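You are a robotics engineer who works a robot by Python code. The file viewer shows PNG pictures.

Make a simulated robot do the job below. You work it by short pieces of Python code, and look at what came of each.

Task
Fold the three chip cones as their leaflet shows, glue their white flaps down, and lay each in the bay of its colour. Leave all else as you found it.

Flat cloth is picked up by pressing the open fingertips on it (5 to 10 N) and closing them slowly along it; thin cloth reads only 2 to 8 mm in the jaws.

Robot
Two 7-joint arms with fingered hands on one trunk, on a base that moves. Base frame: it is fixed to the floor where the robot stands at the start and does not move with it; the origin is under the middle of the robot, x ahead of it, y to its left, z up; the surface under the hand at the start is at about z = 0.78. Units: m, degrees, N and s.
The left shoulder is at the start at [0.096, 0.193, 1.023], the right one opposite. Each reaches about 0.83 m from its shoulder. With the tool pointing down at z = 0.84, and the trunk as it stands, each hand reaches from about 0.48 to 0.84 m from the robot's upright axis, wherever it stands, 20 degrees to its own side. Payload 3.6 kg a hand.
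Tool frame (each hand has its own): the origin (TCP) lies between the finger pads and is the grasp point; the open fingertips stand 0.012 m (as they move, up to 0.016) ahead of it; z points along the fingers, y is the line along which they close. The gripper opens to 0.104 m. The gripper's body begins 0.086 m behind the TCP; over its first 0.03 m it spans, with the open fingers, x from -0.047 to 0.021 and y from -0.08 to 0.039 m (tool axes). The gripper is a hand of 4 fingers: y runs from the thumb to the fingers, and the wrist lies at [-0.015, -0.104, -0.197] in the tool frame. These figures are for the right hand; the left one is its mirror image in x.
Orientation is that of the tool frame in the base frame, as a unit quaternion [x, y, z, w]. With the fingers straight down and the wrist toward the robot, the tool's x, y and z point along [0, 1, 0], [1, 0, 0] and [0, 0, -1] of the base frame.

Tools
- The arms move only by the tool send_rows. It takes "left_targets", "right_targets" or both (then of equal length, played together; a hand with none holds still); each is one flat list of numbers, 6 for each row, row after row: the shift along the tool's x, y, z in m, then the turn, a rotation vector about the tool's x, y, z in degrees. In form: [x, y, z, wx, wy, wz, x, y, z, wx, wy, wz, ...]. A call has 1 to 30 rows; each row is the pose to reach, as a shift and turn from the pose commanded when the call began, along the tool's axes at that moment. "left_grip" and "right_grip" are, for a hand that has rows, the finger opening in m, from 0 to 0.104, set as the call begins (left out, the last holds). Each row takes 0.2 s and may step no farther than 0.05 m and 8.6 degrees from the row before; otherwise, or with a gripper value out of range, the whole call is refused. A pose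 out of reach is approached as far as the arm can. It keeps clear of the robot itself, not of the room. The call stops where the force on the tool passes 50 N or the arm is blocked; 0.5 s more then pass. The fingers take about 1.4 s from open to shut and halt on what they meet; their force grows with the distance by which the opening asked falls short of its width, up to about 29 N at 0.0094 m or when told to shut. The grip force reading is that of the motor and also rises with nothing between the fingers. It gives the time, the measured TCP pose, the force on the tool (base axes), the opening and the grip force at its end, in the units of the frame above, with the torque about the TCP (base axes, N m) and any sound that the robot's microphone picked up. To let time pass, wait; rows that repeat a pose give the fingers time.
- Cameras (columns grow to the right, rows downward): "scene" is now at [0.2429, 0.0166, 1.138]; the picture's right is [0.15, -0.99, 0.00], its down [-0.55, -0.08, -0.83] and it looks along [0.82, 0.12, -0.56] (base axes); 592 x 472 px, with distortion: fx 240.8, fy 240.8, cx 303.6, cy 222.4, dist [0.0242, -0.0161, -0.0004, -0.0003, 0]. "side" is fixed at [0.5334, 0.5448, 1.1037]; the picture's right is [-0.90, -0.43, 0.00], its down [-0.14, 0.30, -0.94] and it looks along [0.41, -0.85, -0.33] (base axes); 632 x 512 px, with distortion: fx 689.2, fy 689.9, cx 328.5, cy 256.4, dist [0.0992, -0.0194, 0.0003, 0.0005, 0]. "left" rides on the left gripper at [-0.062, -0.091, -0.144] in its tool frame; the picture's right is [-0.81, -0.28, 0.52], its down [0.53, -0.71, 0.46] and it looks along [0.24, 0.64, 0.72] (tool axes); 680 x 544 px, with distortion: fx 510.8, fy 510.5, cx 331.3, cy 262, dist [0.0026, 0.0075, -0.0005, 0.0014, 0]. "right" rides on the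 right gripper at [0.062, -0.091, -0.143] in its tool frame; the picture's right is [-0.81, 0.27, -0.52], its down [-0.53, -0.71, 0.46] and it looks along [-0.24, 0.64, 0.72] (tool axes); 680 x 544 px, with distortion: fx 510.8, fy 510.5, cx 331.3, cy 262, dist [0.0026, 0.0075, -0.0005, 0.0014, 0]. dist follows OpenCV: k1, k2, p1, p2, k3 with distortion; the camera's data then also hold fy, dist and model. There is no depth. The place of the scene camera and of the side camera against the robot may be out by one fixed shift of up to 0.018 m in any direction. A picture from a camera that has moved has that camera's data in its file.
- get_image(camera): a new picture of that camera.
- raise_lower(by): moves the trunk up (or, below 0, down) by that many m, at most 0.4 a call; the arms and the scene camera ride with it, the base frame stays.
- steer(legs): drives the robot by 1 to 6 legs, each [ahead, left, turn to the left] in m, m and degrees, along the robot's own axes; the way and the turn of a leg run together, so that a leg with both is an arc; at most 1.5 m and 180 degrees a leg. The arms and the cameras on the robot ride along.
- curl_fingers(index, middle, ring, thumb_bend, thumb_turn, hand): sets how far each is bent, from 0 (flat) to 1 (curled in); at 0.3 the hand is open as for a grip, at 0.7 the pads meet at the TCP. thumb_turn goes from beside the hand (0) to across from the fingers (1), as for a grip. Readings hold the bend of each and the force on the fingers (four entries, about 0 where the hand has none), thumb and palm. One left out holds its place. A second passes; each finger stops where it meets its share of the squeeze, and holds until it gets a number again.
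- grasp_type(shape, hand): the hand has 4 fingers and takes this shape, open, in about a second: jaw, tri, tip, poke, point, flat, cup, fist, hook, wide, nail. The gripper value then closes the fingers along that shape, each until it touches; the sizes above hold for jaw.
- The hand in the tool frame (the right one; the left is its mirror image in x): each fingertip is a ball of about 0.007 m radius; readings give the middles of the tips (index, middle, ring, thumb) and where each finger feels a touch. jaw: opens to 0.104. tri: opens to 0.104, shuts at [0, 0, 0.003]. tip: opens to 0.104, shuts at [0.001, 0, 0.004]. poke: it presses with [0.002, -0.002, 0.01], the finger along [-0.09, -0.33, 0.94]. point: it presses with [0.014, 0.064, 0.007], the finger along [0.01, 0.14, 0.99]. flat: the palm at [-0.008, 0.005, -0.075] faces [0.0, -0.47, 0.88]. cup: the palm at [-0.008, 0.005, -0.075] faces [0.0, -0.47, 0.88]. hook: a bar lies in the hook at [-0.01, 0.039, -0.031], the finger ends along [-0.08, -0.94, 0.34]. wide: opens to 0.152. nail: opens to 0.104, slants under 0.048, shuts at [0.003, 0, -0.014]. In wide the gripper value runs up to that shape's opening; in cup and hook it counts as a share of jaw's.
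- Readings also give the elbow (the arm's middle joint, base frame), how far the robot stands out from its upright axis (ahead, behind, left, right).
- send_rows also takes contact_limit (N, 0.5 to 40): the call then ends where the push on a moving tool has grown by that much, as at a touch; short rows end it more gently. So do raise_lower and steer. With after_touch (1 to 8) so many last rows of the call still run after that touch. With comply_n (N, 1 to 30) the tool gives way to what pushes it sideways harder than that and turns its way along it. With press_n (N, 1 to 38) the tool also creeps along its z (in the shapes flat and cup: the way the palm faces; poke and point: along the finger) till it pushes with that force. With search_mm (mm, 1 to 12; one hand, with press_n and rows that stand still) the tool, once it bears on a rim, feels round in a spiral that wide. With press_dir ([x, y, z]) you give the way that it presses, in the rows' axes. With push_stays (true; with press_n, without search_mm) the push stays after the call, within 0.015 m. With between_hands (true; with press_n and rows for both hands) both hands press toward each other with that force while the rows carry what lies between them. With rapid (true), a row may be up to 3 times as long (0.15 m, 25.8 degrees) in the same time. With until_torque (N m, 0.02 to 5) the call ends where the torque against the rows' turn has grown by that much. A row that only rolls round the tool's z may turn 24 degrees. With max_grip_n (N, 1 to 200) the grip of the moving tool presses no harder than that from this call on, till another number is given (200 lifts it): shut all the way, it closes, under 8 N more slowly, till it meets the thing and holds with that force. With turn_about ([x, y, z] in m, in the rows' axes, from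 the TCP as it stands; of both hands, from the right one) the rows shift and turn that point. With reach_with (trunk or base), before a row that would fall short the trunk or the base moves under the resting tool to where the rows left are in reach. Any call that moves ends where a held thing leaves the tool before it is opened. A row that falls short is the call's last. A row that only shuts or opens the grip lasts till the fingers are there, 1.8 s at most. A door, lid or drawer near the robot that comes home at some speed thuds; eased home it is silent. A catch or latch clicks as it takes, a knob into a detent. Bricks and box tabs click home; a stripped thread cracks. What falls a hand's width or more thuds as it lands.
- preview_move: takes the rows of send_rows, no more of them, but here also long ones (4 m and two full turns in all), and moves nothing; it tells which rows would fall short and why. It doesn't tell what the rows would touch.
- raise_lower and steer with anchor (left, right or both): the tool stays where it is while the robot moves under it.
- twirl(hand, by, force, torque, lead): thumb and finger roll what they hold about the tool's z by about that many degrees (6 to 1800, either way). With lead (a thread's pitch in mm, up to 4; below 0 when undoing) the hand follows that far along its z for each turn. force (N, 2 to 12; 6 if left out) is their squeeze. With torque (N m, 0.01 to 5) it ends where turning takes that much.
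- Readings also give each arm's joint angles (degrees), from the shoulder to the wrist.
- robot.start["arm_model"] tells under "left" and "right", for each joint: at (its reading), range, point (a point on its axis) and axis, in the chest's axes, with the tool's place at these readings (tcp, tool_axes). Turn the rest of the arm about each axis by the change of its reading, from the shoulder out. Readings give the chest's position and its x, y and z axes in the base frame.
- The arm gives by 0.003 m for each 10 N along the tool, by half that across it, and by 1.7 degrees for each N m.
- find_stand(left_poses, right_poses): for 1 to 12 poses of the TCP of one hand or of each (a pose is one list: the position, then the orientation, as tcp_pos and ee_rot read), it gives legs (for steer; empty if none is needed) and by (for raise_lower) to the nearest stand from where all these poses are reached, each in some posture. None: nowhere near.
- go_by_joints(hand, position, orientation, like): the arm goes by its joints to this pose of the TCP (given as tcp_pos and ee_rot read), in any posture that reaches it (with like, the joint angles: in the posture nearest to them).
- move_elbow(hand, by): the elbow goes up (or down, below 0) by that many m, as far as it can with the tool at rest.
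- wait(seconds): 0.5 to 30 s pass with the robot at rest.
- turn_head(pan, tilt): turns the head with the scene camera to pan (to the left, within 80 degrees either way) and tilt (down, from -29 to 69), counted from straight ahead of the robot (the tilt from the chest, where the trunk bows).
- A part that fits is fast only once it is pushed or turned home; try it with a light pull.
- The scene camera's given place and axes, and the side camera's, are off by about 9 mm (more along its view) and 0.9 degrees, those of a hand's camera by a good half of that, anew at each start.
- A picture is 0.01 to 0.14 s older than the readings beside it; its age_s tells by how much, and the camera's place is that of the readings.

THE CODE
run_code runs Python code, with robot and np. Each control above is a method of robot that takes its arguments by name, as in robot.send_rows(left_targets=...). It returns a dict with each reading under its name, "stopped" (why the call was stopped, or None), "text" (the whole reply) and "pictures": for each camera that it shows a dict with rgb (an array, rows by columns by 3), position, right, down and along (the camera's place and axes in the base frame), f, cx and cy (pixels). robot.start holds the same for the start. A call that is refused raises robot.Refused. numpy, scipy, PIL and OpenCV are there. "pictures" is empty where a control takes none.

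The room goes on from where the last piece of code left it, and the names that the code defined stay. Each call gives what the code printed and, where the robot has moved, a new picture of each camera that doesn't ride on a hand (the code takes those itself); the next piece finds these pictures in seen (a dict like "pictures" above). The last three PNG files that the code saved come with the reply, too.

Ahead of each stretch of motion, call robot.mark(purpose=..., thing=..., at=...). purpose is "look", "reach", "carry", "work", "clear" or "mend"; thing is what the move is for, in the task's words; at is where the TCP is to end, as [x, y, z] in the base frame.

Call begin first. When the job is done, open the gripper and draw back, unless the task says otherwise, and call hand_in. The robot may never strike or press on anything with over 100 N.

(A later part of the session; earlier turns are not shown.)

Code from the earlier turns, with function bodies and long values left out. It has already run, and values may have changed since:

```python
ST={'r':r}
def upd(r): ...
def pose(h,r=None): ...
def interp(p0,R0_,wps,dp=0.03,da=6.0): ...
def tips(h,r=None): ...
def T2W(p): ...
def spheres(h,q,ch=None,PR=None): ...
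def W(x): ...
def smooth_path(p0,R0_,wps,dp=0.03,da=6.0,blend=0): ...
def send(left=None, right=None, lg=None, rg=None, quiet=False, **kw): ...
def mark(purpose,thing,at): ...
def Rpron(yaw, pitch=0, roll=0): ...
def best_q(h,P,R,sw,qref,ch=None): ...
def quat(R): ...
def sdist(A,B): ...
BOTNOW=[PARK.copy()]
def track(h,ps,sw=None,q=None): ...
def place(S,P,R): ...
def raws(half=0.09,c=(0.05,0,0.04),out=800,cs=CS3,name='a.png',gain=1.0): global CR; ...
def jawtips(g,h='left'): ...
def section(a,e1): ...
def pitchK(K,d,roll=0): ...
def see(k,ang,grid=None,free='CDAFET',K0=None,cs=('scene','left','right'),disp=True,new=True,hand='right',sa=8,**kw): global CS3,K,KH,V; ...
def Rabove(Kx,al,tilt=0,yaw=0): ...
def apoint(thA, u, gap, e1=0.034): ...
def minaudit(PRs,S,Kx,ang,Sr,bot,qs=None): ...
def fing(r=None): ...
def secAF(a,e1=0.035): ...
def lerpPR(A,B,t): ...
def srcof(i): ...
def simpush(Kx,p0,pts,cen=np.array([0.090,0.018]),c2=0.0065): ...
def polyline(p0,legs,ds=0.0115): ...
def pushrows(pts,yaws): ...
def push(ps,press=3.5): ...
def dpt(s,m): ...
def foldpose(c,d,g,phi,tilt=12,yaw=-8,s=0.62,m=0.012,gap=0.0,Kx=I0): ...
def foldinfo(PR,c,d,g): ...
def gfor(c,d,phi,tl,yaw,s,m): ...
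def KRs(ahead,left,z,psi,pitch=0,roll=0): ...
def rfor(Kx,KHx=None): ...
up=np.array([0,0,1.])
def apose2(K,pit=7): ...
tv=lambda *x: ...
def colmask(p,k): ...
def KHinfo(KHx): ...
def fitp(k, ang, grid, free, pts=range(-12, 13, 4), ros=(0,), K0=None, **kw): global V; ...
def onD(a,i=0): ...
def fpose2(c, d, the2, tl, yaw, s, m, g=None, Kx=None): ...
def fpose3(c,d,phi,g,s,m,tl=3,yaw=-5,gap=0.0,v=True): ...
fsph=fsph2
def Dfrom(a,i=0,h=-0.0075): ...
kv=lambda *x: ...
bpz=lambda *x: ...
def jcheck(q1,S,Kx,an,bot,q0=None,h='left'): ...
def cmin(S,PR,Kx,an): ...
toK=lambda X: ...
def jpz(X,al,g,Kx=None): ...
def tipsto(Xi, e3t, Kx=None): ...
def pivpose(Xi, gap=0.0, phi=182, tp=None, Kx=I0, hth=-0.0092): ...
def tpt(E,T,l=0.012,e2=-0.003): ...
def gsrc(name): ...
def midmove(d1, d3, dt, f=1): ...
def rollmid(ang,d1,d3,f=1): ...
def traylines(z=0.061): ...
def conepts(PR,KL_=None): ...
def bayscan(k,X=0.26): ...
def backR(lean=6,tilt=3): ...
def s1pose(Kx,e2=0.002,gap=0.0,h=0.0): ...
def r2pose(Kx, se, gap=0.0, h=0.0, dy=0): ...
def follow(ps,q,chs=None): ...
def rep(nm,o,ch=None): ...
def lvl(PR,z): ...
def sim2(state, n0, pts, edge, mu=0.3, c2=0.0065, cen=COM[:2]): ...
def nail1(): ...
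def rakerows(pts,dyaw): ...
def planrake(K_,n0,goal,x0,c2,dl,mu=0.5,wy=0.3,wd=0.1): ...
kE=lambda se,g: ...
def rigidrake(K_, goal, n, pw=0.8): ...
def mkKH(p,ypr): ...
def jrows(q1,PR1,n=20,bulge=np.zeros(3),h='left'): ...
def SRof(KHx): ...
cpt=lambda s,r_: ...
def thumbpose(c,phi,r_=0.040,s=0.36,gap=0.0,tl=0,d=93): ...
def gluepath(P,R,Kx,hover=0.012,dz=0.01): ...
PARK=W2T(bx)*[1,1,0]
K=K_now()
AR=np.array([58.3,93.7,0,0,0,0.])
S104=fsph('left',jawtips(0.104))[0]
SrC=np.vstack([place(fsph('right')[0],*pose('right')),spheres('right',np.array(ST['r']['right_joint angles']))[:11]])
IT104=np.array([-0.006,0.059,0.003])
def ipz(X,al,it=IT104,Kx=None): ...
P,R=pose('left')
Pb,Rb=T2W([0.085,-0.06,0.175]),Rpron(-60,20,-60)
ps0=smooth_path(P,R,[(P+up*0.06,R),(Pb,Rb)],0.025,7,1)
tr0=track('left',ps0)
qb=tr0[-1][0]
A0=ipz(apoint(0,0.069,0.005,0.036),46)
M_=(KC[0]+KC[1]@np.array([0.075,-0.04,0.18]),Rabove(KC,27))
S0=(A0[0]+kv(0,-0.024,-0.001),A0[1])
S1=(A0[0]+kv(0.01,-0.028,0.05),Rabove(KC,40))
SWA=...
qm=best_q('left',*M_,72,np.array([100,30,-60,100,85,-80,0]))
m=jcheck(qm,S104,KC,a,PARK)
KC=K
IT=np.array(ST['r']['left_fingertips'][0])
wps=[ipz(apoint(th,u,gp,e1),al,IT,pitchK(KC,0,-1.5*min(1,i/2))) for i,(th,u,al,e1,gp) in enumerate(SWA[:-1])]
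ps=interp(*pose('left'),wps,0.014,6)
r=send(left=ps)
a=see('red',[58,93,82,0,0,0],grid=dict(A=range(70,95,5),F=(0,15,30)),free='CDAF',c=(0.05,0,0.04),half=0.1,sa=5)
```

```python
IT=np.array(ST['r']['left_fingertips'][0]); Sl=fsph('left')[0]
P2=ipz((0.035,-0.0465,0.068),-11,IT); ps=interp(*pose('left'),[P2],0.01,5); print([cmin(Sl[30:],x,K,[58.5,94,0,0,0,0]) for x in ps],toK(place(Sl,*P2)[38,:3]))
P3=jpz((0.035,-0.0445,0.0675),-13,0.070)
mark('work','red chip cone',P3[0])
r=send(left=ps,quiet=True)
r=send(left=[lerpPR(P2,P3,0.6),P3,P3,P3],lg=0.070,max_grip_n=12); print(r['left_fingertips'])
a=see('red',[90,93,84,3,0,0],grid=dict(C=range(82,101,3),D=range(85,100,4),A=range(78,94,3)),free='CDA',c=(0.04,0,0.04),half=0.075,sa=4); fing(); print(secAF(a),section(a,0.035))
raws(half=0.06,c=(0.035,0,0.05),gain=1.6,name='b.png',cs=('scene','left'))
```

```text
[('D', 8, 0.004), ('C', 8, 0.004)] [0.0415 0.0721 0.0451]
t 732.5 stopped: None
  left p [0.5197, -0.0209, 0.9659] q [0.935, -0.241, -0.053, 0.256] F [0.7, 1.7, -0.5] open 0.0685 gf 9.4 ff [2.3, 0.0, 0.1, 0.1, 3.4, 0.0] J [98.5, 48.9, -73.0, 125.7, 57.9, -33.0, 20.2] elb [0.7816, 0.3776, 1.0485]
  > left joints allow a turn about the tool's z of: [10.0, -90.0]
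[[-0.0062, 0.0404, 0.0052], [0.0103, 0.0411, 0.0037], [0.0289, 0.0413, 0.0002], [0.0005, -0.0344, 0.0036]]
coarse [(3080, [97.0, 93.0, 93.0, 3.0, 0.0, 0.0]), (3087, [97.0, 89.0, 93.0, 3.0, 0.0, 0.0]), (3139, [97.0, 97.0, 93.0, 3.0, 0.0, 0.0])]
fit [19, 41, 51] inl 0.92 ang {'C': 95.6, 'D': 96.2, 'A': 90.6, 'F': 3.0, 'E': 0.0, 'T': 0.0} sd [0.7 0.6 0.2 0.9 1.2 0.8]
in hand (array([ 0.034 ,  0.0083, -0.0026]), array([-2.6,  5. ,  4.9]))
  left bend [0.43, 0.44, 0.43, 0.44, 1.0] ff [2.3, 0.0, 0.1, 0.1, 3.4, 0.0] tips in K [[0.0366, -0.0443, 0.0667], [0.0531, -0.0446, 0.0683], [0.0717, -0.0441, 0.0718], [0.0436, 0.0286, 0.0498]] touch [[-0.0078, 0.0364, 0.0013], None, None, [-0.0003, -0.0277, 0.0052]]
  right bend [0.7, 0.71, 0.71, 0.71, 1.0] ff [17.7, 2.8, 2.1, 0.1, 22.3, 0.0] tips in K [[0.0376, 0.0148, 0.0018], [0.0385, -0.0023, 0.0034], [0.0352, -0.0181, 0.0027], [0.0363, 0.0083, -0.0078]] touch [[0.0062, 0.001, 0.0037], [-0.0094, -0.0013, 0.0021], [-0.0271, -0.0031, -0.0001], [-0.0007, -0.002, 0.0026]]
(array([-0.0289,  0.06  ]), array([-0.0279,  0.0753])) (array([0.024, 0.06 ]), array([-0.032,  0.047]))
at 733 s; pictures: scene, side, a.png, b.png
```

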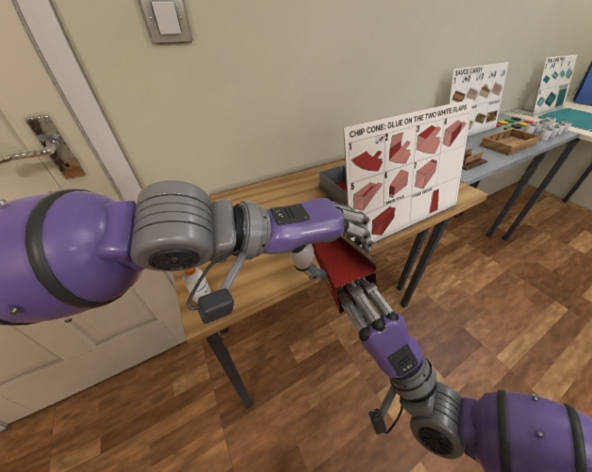

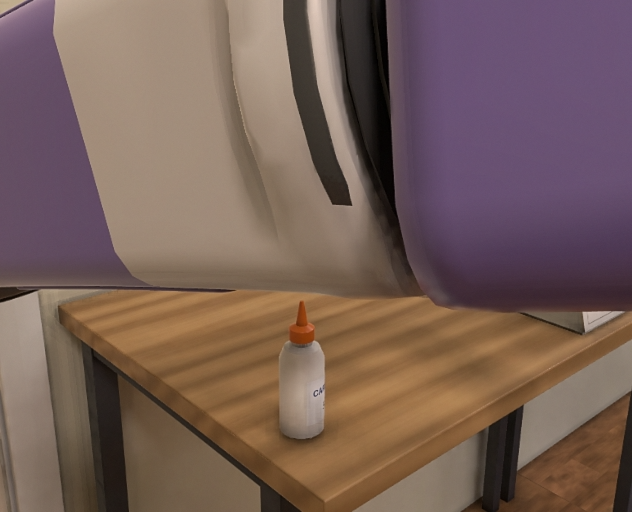

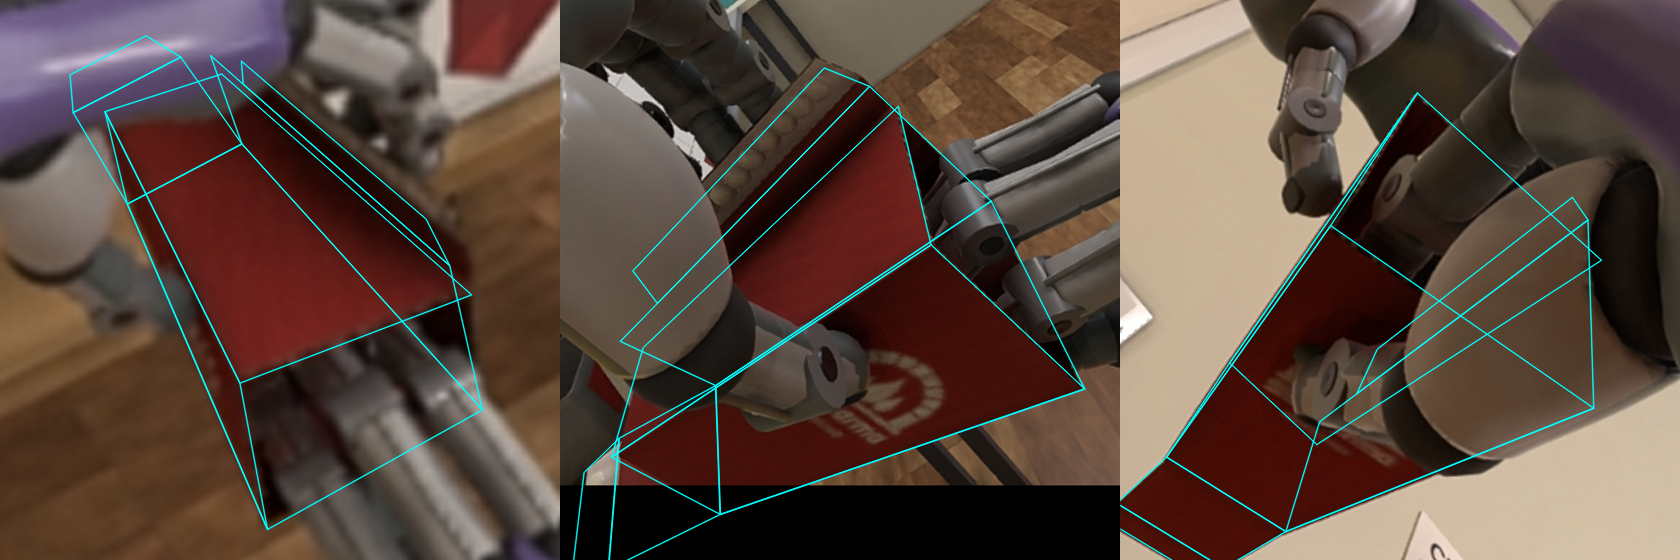

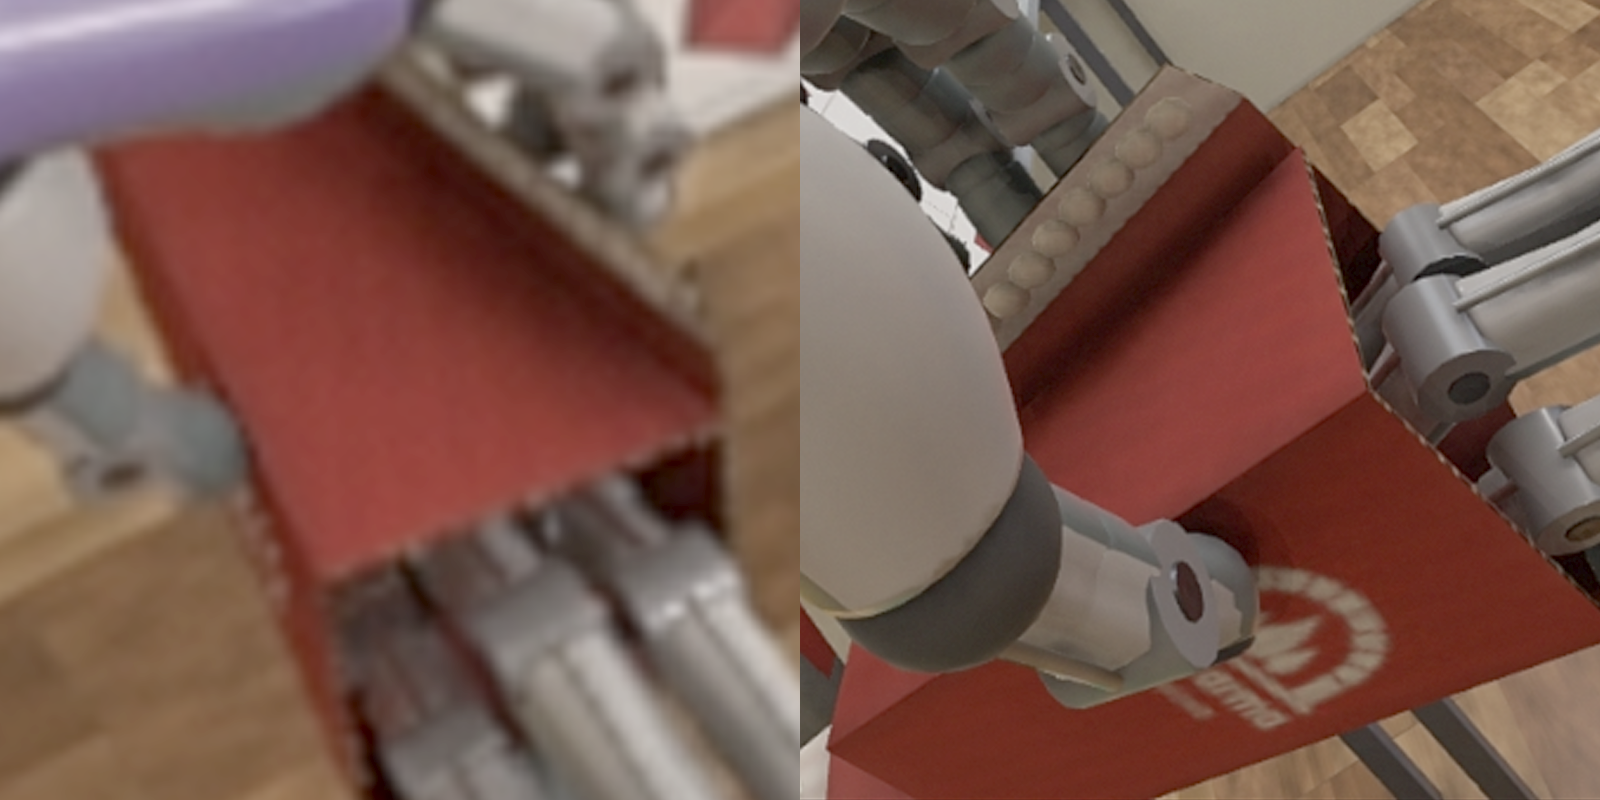

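```python
for n in ['tipsto','jpz','tipmove','see','shots','fitp','cfit','fing','brief']:
    try: print(gsrc(n)[:1100]); print('--')
    except Exception as e: print(n,e)
```

```text
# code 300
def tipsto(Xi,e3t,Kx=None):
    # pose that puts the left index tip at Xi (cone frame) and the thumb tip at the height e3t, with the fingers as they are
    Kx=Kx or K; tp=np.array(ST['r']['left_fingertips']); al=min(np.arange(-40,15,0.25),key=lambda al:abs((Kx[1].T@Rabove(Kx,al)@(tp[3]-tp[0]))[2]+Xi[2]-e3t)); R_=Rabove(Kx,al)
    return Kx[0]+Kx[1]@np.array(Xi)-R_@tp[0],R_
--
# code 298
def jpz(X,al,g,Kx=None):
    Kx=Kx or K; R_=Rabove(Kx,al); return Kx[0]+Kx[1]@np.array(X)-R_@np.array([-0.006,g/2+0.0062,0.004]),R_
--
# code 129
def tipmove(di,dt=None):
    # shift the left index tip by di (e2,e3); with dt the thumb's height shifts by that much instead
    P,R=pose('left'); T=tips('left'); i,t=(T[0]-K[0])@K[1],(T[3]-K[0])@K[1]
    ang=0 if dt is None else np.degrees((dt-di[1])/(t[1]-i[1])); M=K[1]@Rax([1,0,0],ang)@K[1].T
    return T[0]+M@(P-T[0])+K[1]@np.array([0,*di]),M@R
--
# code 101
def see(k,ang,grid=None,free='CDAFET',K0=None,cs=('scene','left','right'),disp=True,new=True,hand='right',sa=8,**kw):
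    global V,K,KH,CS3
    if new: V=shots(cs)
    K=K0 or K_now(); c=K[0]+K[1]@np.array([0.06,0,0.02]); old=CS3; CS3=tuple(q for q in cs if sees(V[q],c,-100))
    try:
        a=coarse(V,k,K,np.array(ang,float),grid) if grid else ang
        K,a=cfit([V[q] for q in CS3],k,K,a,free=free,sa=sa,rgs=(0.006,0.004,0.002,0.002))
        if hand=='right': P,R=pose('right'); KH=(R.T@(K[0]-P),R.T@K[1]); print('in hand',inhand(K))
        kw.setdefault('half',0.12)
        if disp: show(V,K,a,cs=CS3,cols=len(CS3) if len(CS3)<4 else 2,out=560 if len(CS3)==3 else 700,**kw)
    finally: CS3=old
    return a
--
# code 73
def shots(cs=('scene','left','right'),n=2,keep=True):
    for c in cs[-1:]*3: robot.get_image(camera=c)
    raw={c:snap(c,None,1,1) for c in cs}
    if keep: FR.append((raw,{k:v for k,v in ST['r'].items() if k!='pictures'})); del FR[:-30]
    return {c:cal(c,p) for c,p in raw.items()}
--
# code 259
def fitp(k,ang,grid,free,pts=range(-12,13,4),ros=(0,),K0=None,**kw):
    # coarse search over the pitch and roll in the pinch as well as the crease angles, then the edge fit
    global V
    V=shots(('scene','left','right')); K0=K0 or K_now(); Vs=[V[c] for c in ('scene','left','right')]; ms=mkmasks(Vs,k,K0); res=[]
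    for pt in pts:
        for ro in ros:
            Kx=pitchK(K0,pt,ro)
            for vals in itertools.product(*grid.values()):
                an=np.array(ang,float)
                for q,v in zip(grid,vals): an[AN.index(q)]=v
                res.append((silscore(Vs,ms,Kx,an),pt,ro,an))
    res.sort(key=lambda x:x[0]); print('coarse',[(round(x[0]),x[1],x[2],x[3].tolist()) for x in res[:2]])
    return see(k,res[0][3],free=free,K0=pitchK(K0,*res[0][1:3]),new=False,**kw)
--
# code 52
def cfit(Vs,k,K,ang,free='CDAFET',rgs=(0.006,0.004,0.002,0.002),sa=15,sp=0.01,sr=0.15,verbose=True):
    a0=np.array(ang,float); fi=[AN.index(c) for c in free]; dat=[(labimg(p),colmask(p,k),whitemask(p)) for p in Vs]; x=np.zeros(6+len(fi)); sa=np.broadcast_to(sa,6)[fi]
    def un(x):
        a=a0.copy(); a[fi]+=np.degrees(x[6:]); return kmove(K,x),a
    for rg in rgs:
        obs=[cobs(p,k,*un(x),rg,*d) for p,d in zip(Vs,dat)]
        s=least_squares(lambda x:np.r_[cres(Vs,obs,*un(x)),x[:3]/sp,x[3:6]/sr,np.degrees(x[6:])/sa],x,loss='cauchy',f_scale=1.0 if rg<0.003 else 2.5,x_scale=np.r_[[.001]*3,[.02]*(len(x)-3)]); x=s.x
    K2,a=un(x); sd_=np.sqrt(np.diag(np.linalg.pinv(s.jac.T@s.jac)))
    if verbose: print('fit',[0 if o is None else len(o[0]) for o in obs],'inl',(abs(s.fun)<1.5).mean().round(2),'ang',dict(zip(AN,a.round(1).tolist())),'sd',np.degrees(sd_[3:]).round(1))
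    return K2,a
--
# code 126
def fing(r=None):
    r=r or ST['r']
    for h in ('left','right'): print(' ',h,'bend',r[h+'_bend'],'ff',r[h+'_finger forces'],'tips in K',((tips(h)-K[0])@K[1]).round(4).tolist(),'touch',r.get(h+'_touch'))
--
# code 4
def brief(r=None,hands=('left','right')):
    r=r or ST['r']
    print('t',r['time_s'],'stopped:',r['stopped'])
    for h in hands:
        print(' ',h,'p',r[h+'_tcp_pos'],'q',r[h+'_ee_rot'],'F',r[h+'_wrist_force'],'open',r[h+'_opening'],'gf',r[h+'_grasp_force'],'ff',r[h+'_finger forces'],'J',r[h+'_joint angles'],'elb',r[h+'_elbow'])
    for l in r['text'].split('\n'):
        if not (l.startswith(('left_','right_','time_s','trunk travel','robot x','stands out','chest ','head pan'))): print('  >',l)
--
at 733 s; pictures: none, as the robot has not moved
```

```python
N_=len(SRC) if 'SRC' in globals() else None
print(N_)
import inspect
print(gsrc('srcof') if False else '')
i=400
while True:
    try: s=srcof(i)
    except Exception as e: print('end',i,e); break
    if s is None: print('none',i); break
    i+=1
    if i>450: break
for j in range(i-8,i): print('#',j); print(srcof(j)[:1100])
```

```text
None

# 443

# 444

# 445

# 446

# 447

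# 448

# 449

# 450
at 733 s; pictures: none, as the robot has not moved
```

```python
print(a)
a=see('red',a,free='CDA',c=(0.04,0,0.04),half=0.075,sa=4); fing(); print(secAF(a),section(a,0.035))
raws(half=0.06,c=(0.035,0,0.05),gain=1.6,name='b.png',cs=('scene','left','right','side'))
```

```text
[95.6469 96.1697 90.5901  3.      0.      0.    ]
fit [20, 43, 52] inl 0.95 ang {'C': 95.3, 'D': 95.5, 'A': 90.8, 'F': 3.0, 'E': 0.0, 'T': 0.0} sd [0.7 0.5 0.3 0.8 1.4 0.7]
in hand (array([ 0.034,  0.008, -0.002]), array([-2.7,  4.8,  5.4]))
  left bend [0.43, 0.44, 0.43, 0.44, 1.0] ff [2.3, 0.0, 0.1, 0.1, 3.4, 0.0] tips in K [[0.0369, -0.044, 0.0677], [0.0534, -0.0443, 0.0693], [0.072, -0.0437, 0.0726], [0.0438, 0.0288, 0.0502]] touch [[-0.0078, 0.0364, 0.0013], None, None, [-0.0003, -0.0277, 0.0052]]
  right bend [0.7, 0.71, 0.71, 0.71, 1.0] ff [17.7, 2.8, 2.1, 0.1, 22.3, 0.0] tips in K [[0.0376, 0.0145, 0.0023], [0.0385, -0.0026, 0.004], [0.0352, -0.0184, 0.0035], [0.0363, 0.0079, -0.0073]] touch [[0.0062, 0.001, 0.0037], [-0.0094, -0.0013, 0.0021], [-0.0271, -0.0031, -0.0001], [-0.0007, -0.002, 0.0026]]
(array([-0.0287,  0.06  ]), array([-0.0277,  0.0753])) (array([0.024, 0.06 ]), array([-0.032,  0.048]))
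Traceback (most recent call last):
  File "code416", line 3, in <module>
    raws(half=0.06,c=(0.035,0,0.05),gain=1.6,name='b.png',cs=('scene','left','right','side'))
    ~~~~^^^^^^^^^^^^^^^^^^^^^^^^^^^^^^^^^^^^^^^^^^^^^^^^^^^^^^^^^^^^^^^^^^^^^^^^^^^^^^^^^^^^^
  File "code72", line 4, in raws
    CR={q:cropat(V[q],K[0]+K[1]@np.array(c),half,out) for q in cs}
                 ~^^^
KeyError: 'side'
at 733 s; pictures: a.png
```

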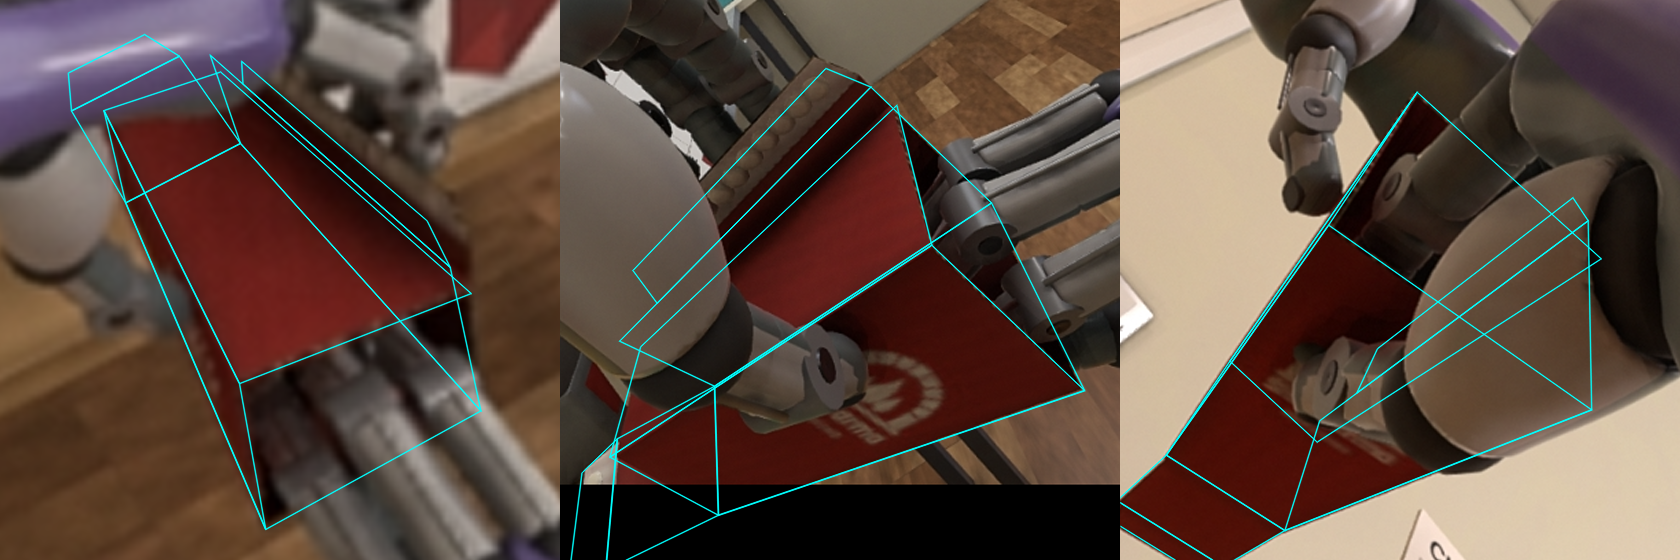

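```python
raws(half=0.06,c=(0.035,0,0.05),gain=1.8,name='b.png',cs=('scene','left'))
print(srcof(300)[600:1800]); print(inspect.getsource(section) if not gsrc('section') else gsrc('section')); print(gsrc('secAF')); print(gsrc('Rabove'))
```

```text
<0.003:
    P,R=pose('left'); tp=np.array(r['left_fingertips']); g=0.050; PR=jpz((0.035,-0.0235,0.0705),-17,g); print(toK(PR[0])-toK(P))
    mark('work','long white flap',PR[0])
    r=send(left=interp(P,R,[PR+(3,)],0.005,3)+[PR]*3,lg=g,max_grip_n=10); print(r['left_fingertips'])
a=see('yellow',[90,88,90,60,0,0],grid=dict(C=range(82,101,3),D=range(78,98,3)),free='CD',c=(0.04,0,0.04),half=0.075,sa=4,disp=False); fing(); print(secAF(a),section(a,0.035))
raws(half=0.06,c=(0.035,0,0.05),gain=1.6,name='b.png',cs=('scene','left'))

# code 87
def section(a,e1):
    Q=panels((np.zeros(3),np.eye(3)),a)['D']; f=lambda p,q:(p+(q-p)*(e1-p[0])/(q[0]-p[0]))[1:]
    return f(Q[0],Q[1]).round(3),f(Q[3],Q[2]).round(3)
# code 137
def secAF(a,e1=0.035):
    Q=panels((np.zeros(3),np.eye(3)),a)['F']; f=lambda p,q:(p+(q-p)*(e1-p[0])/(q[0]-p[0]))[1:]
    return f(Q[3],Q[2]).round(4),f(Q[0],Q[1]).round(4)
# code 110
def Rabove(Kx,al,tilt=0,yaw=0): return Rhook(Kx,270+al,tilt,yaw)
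at 733 s; pictures: b.png
```

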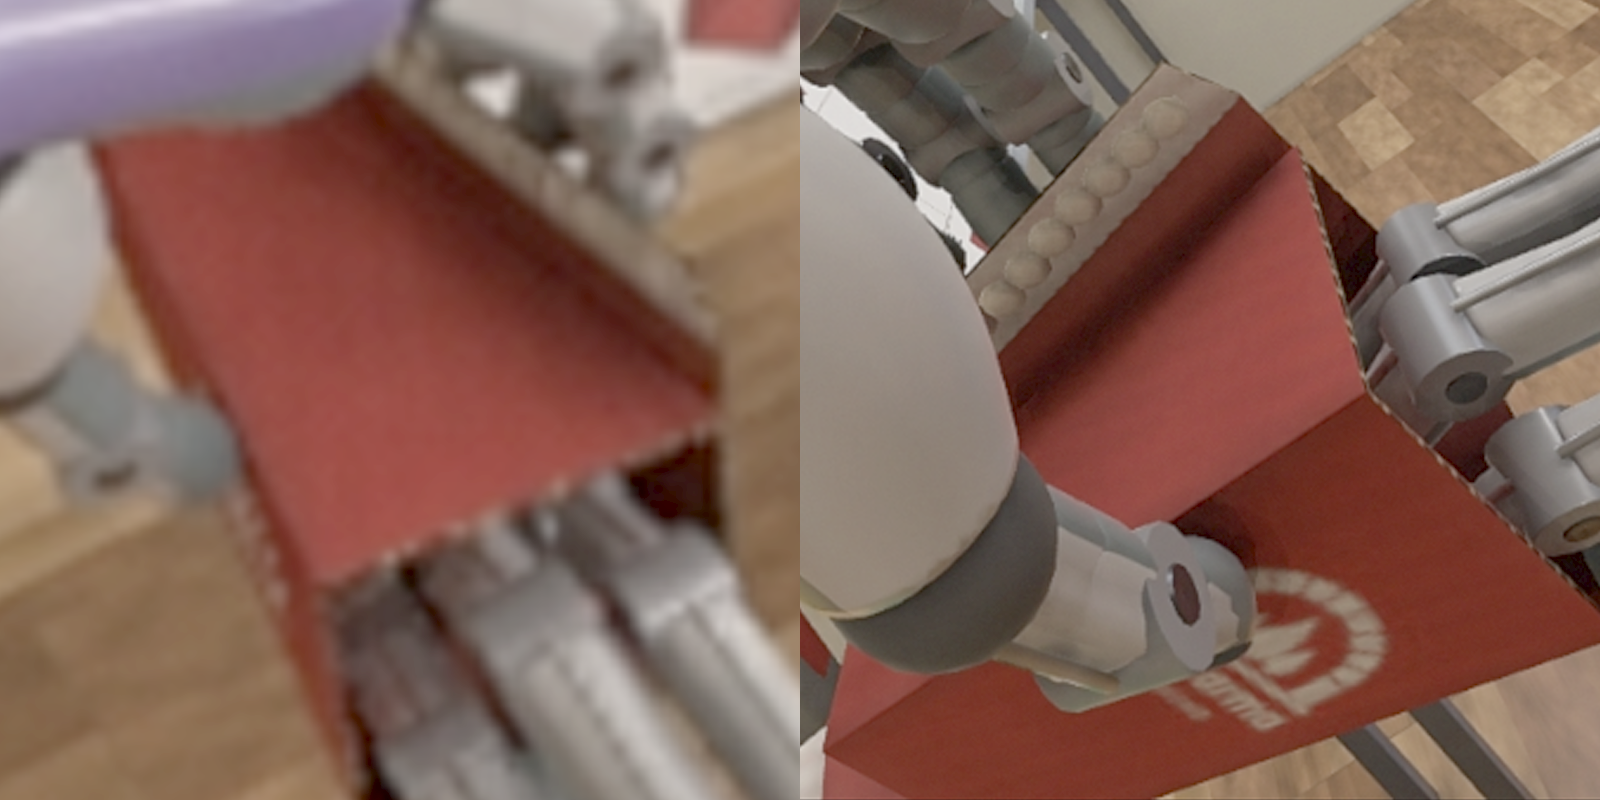

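```python
PR=tipsto((0.0355,-0.0372,0.0685),0.0505); print(toK(PR[0])-toK(pose('left')[0])); mark('work','long white flap',PR[0])
r=send(left=interp(*pose('left'),[PR],0.004,3),quiet=True); print(r['time_s'],r['left_opening'])
a=see('red',[89,95,89,5,0,0],grid=dict(C=range(82,101,3),D=range(85,105,3)),free='CD',c=(0.04,0,0.04),half=0.075,sa=4); fing(); print(secAF(a),section(a,0.035))
raws(half=0.06,c=(0.035,0,0.05),gain=1.8,name='b.png',cs=('scene','left'))
```

```text
[-0.0015  0.0067  0.0005]
734.2 0.0674
coarse [(3524, [88.0, 85.0, 89.0, 5.0, 0.0, 0.0]), (3527, [88.0, 88.0, 89.0, 5.0, 0.0, 0.0]), (3529, [88.0, 91.0, 89.0, 5.0, 0.0, 0.0])]
fit [27, 49, 42] inl 0.97 ang {'C': 86.2, 'D': 93.4, 'A': 89.0, 'F': 5.0, 'E': 0.0, 'T': 0.0} sd [0.6 0.5 0.2 0.7 0.8]
in hand (array([ 0.0327,  0.009 , -0.0013]), array([-2.4,  4.1,  3. ]))
  left bend [0.44, 0.44, 0.45, 0.45, 0.99] ff [0.2, 0.1, 0.0, 0.0, 0.2, 0.0] tips in K [[0.0342, -0.0402, 0.0693], [0.0508, -0.0402, 0.0697], [0.0688, -0.0392, 0.0734], [0.0399, 0.0407, 0.0528]] touch None
  right bend [0.7, 0.71, 0.71, 0.71, 1.0] ff [16.3, 3.0, 2.9, 0.1, 22.3, 0.0] tips in K [[0.0364, 0.0153, 0.0032], [0.0372, -0.0018, 0.0042], [0.0338, -0.0176, 0.0031], [0.0349, 0.0091, -0.0066]] touch [[0.0062, -0.0007, 0.0046], [-0.0096, -0.0014, 0.0036], [-0.0269, -0.0026, -0.0002], [-0.0001, -0.0022, 0.0036]]
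(array([-0.0306,  0.06  ]), array([-0.0295,  0.0753])) (array([0.033, 0.06 ]), array([-0.024,  0.059]))
at 735 s; pictures: scene, side, a.png, b.png
```

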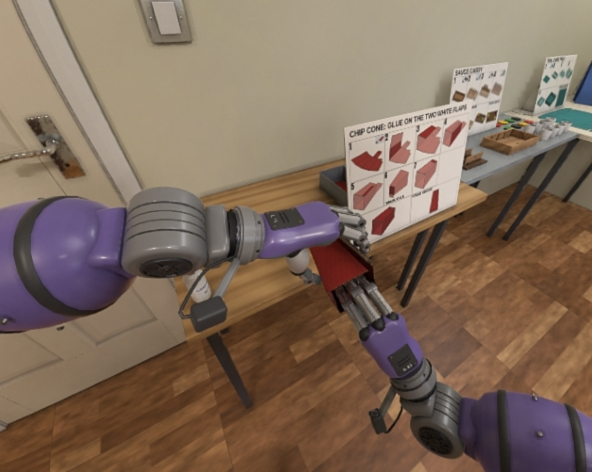

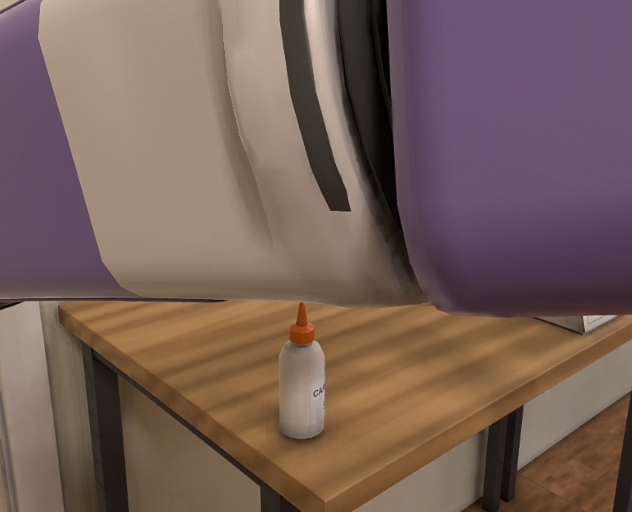

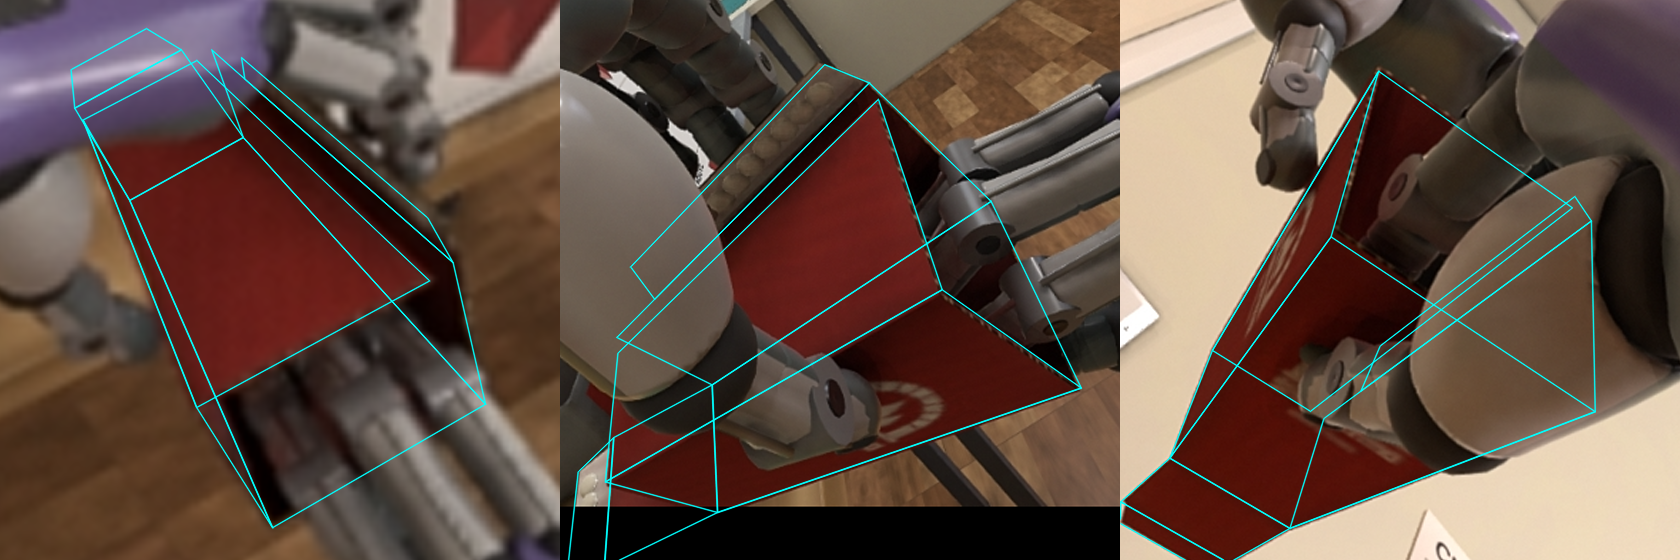

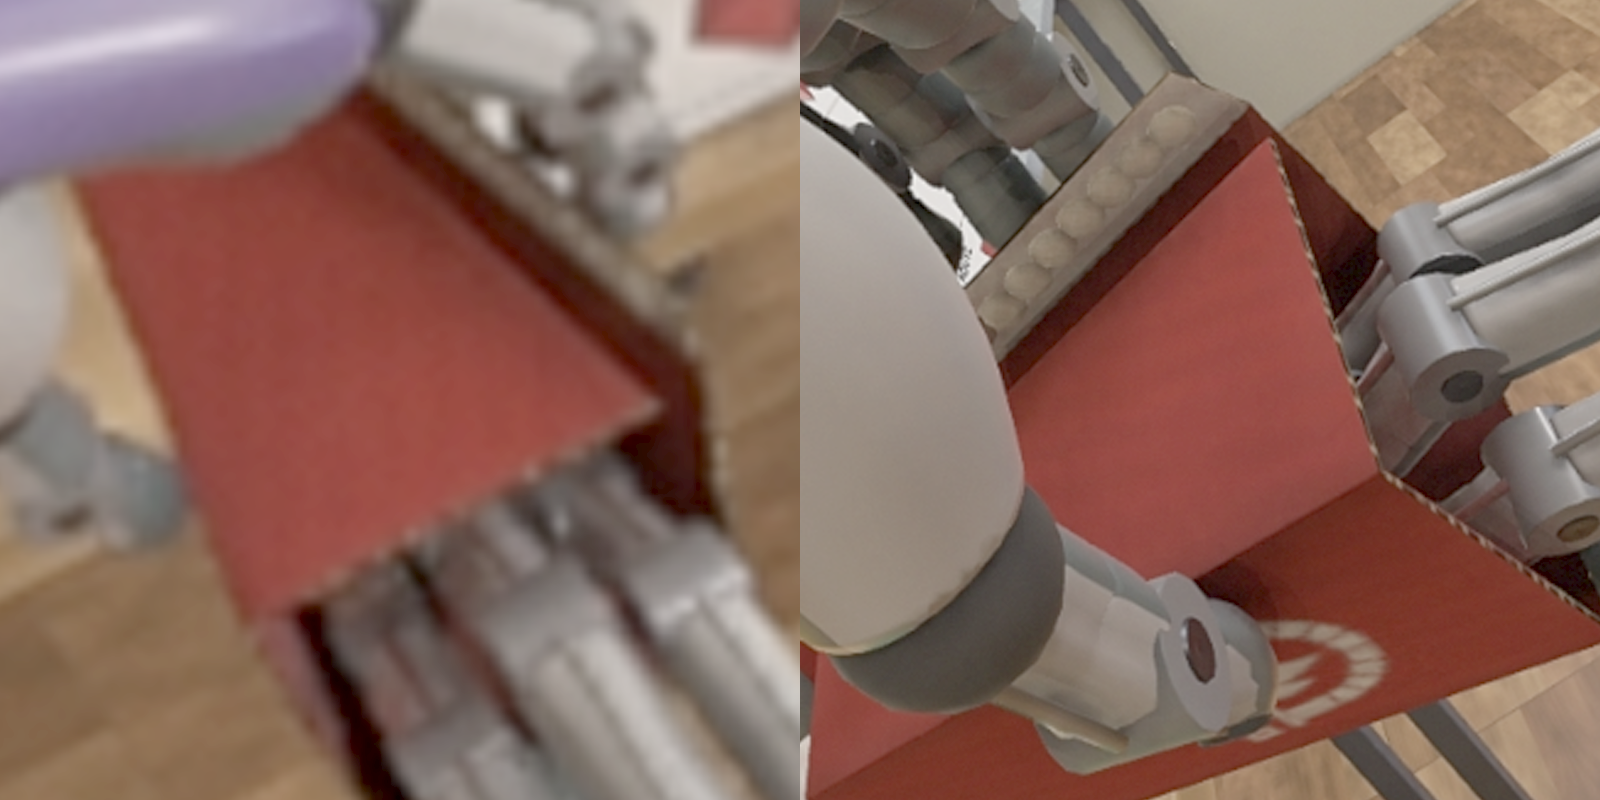

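```python
P,R=pose('left'); PR=jpz((0.035,-0.0222,0.0695),-16.5,0.049); print(toK(PR[0])-toK(P), toK(PR[0]+PR[1]@np.array([0,-0.0307,0.003])))
mark('work','long white flap',PR[0])
r=send(left=[lerpPR((P,R),PR,0.7)]+[PR]*4,lg=0.055,max_grip_n=10); print(r['left_fingertips'])
a=see('red',[89,92,89,70,0,0],grid=dict(C=range(82,101,3),D=range(82,105,3)),free='CD',c=(0.04,0,0.04),half=0.075,sa=4); fing(); print(secAF(a),section(a,0.035))
raws(half=0.06,c=(0.035,0,0.05),gain=1.8,name='b.png',cs=('scene','left'))
```

```text
[0.0007 0.0077 0.0003] [0.041 0.037 0.053]
t 736.0 stopped: None
  left p [0.5254, -0.0072, 0.9624] q [0.925, -0.236, -0.055, 0.292] F [0.1, -0.1, 0.1] open 0.0524 gf 1.0 ff [0.9, 0.1, 0.1, 0.0, 0.8, 0.0] J [93.4, 53.1, -71.3, 128.7, 52.6, -27.6, 21.2] elb [0.7816, 0.4046, 1.037]
  > left joints allow a turn about the tool's z of: [10.0, -90.0]
[[-0.006, 0.0341, 0.004], [0.0116, 0.0327, 0.0032], [0.028, 0.0378, 0.0001], [0.0004, -0.0347, 0.0031]]
coarse [(3214, [88.0, 88.0, 89.0, 70.0, 0.0, 0.0]), (3215, [88.0, 91.0, 89.0, 70.0, 0.0, 0.0]), (3217, [88.0, 94.0, 89.0, 70.0, 0.0, 0.0])]
fit [16, 37, 43] inl 0.89 ang {'C': 84.6, 'D': 95.9, 'A': 89.0, 'F': 70.0, 'E': 0.0, 'T': 0.0} sd [0.9 0.6 0.2 0.9 1.6]
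in hand (array([ 0.0331,  0.0087, -0.001 ]), array([-3.1,  4.6,  3.4]))
  left bend [0.49, 0.51, 0.46, 0.5, 1.0] ff [0.9, 0.1, 0.1, 0.0, 0.8, 0.0] tips in K [[0.0354, -0.0242, 0.0706], [0.053, -0.0224, 0.0711], [0.0694, -0.0262, 0.0757], [0.0413, 0.0419, 0.0514]] touch [[-0.0066, 0.029, 0.005], None, None, [-0.0011, -0.027, 0.0044]]
  right bend [0.7, 0.71, 0.71, 0.71, 1.0] ff [16.2, 2.4, 2.6, 0.0, 21.8, 0.0] tips in K [[0.0367, 0.0151, 0.0035], [0.0378, -0.002, 0.0046], [0.0346, -0.0178, 0.0036], [0.0369, 0.0087, -0.0072]] touch [[0.0061, 0.0, 0.0049], [-0.0101, -0.0008, 0.0025], [-0.0269, -0.002, -0.0003], [-0.0002, -0.0009, 0.0041]]
(array([-0.0306,  0.06  ]), array([-0.0165,  0.0652])) (array([0.035, 0.06 ]), array([-0.022,  0.058]))
at 736 s; pictures: scene, side, a.png, b.png
```

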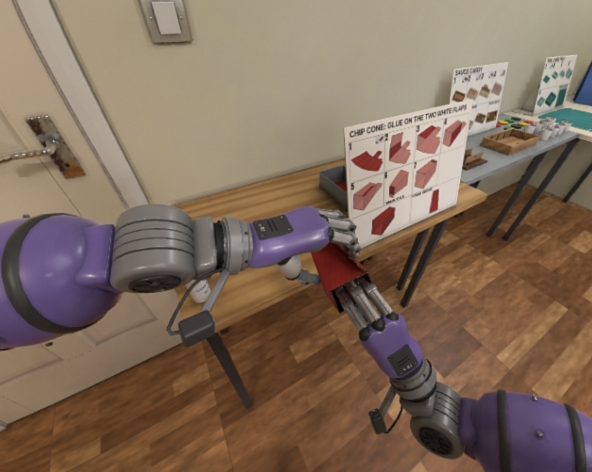

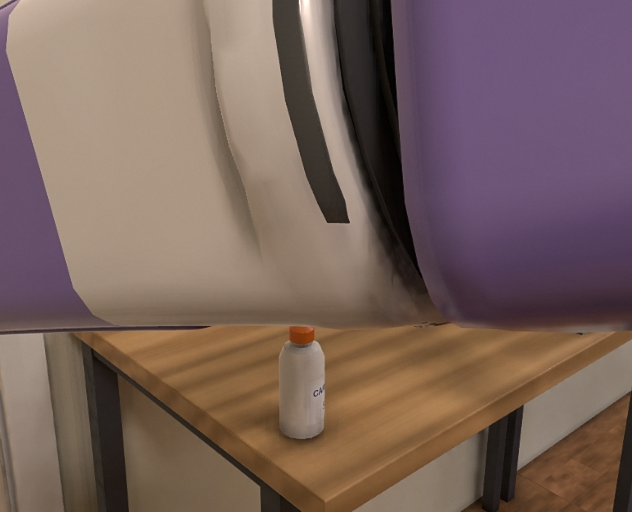

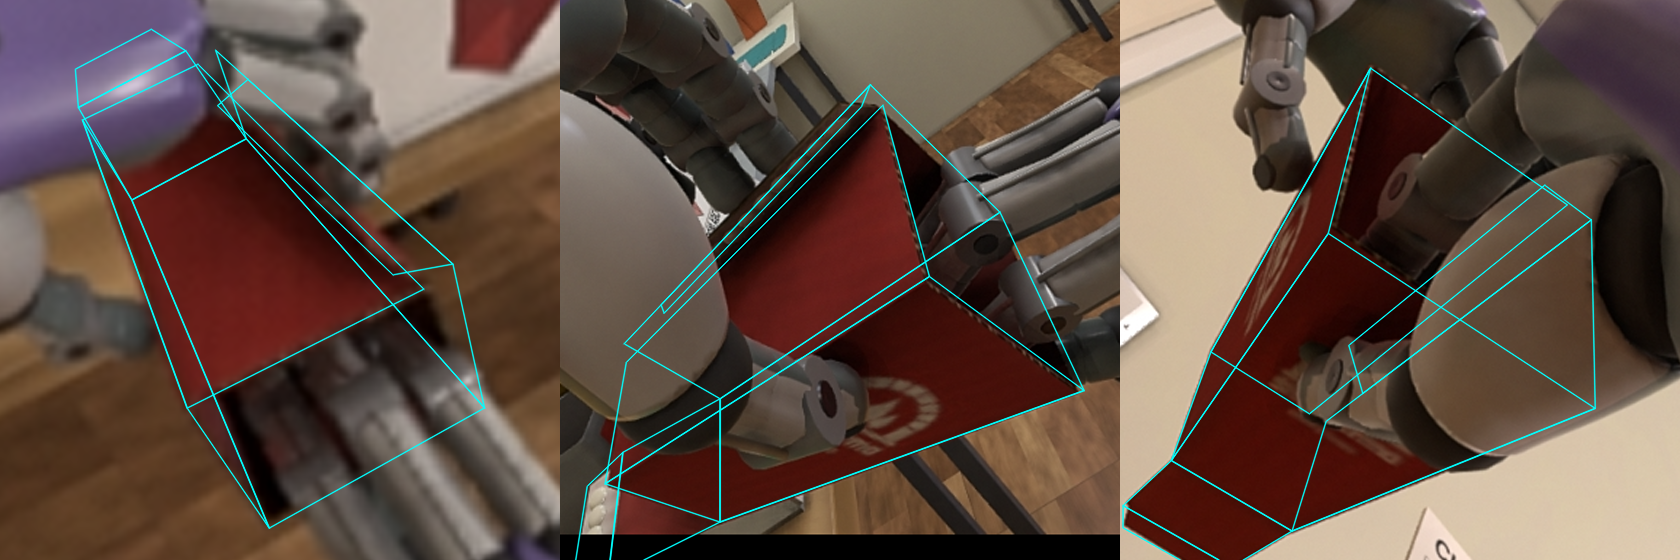

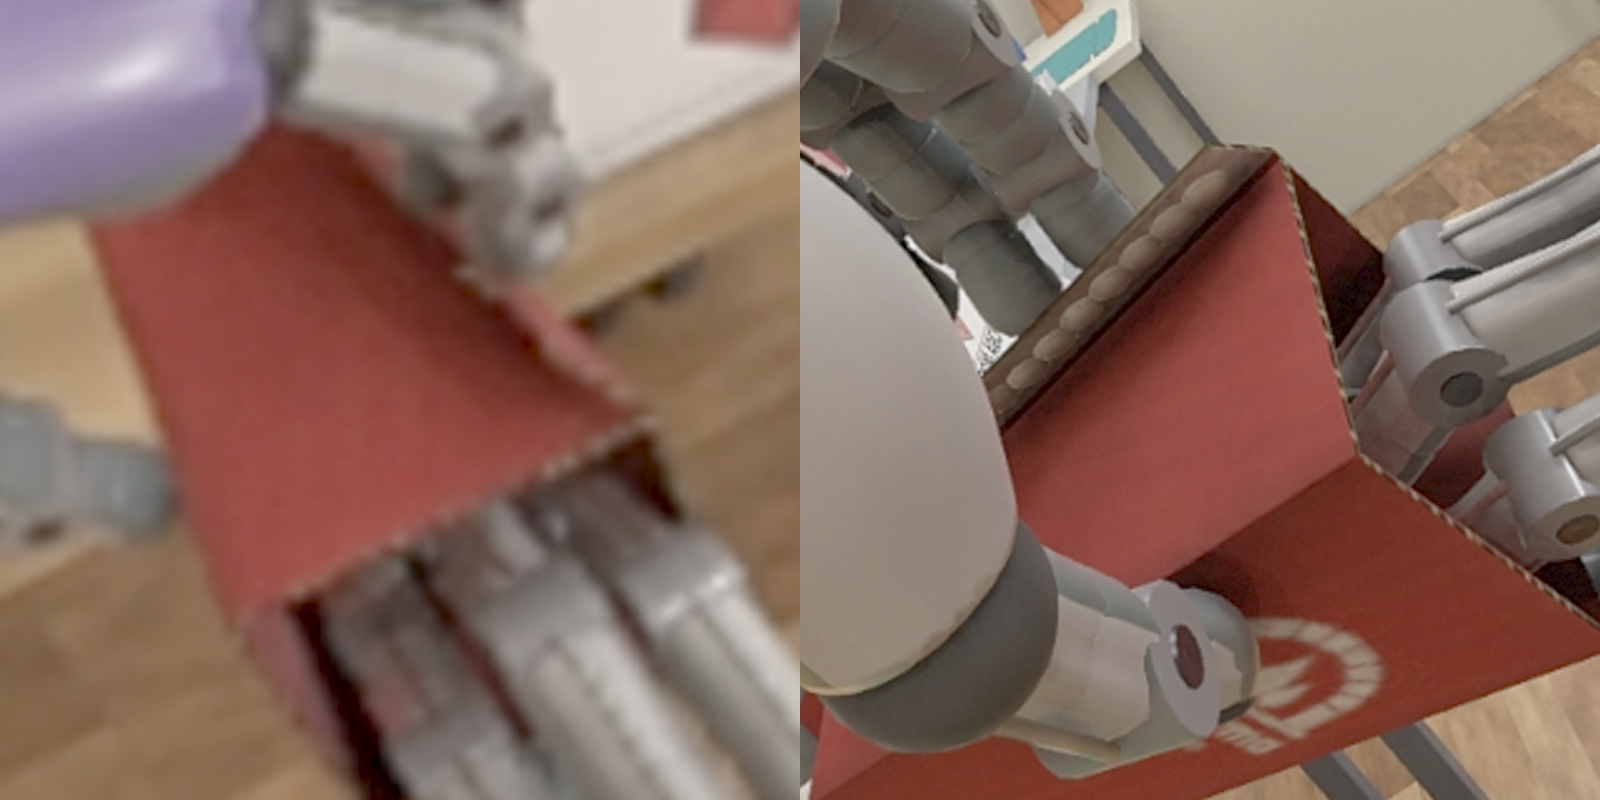

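```python
P,R=pose('left'); PR=(P+kv(0,-0.0013,-0.0018),R)
mark('work','long white flap',PR[0])
r=send(left=[PR]*4,lg=0.048,max_grip_n=10); print(r['left_fingertips'])
a=see('red',[89,92,89,80,0,0],grid=dict(C=range(82,101,3),D=range(82,105,3)),free='CD',c=(0.04,0,0.04),half=0.075,sa=4); fing(); print(secAF(a),section(a,0.035))
raws(half=0.06,c=(0.035,0,0.05),gain=1.8,name='b.png',cs=('scene','left'))
```

```text
t 737.5 stopped: None
  left p [0.5252, -0.0099, 0.9621] q [0.926, -0.235, -0.055, 0.291] F [0.8, 0.5, 1.1] open 0.0413 gf 2.0 ff [1.7, 0.0, 0.1, 0.0, 0.6, 0.0] J [93.2, 52.7, -71.3, 128.4, 52.3, -27.7, 21.3] elb [0.7818, 0.4033, 1.0369]
  > left joints allow a turn about the tool's z of: [10.0, -90.0]
[[-0.0069, 0.0283, 0.0026], [0.0113, 0.0262, 0.0034], [0.027, 0.0361, 0.0], [0.0001, -0.026, 0.0022]]
coarse [(3223, [97.0, 100.0, 89.0, 80.0, 0.0, 0.0]), (3223, [97.0, 103.0, 89.0, 80.0, 0.0, 0.0]), (3234, [97.0, 94.0, 89.0, 80.0, 0.0, 0.0])]
fit [16, 54, 49] inl 0.93 ang {'C': 90.4, 'D': 90.4, 'A': 89.0, 'F': 80.0, 'E': 0.0, 'T': 0.0} sd [0.6 0.5 0.3 0.7 1.2]
in hand (array([ 0.034 ,  0.008 , -0.0026]), array([-4.6,  3.9,  7.8]))
  left bend [0.54, 0.55, 0.48, 0.55, 1.0] ff [1.7, 0.0, 0.1, 0.0, 0.6, 0.0] tips in K [[0.0383, -0.0153, 0.0697], [0.0564, -0.0129, 0.068], [0.0725, -0.0203, 0.0746], [0.0432, 0.0356, 0.0501]] touch [[-0.0097, 0.0291, 0.0123], None, None, [-0.0006, -0.0197, 0.005]]
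  right bend [0.7, 0.71, 0.72, 0.71, 1.0] ff [17.2, 2.4, 1.2, 0.0, 22.4, 0.1] tips in K [[0.0374, 0.0148, 0.0023], [0.0379, -0.0021, 0.0029], [0.035, -0.0183, 0.0034], [0.0367, 0.0078, -0.0093]] touch [[0.0066, 0.0002, 0.0043], [-0.0106, -0.001, 0.0031], [-0.026, -0.0037, -0.0005], [-0.0001, -0.0008, 0.0024]]
(array([-0.0306,  0.06  ]), array([-0.0158,  0.0626])) (array([0.029, 0.06 ]), array([-0.028,  0.058]))
at 737 s; pictures: scene, side, a.png, b.png
```

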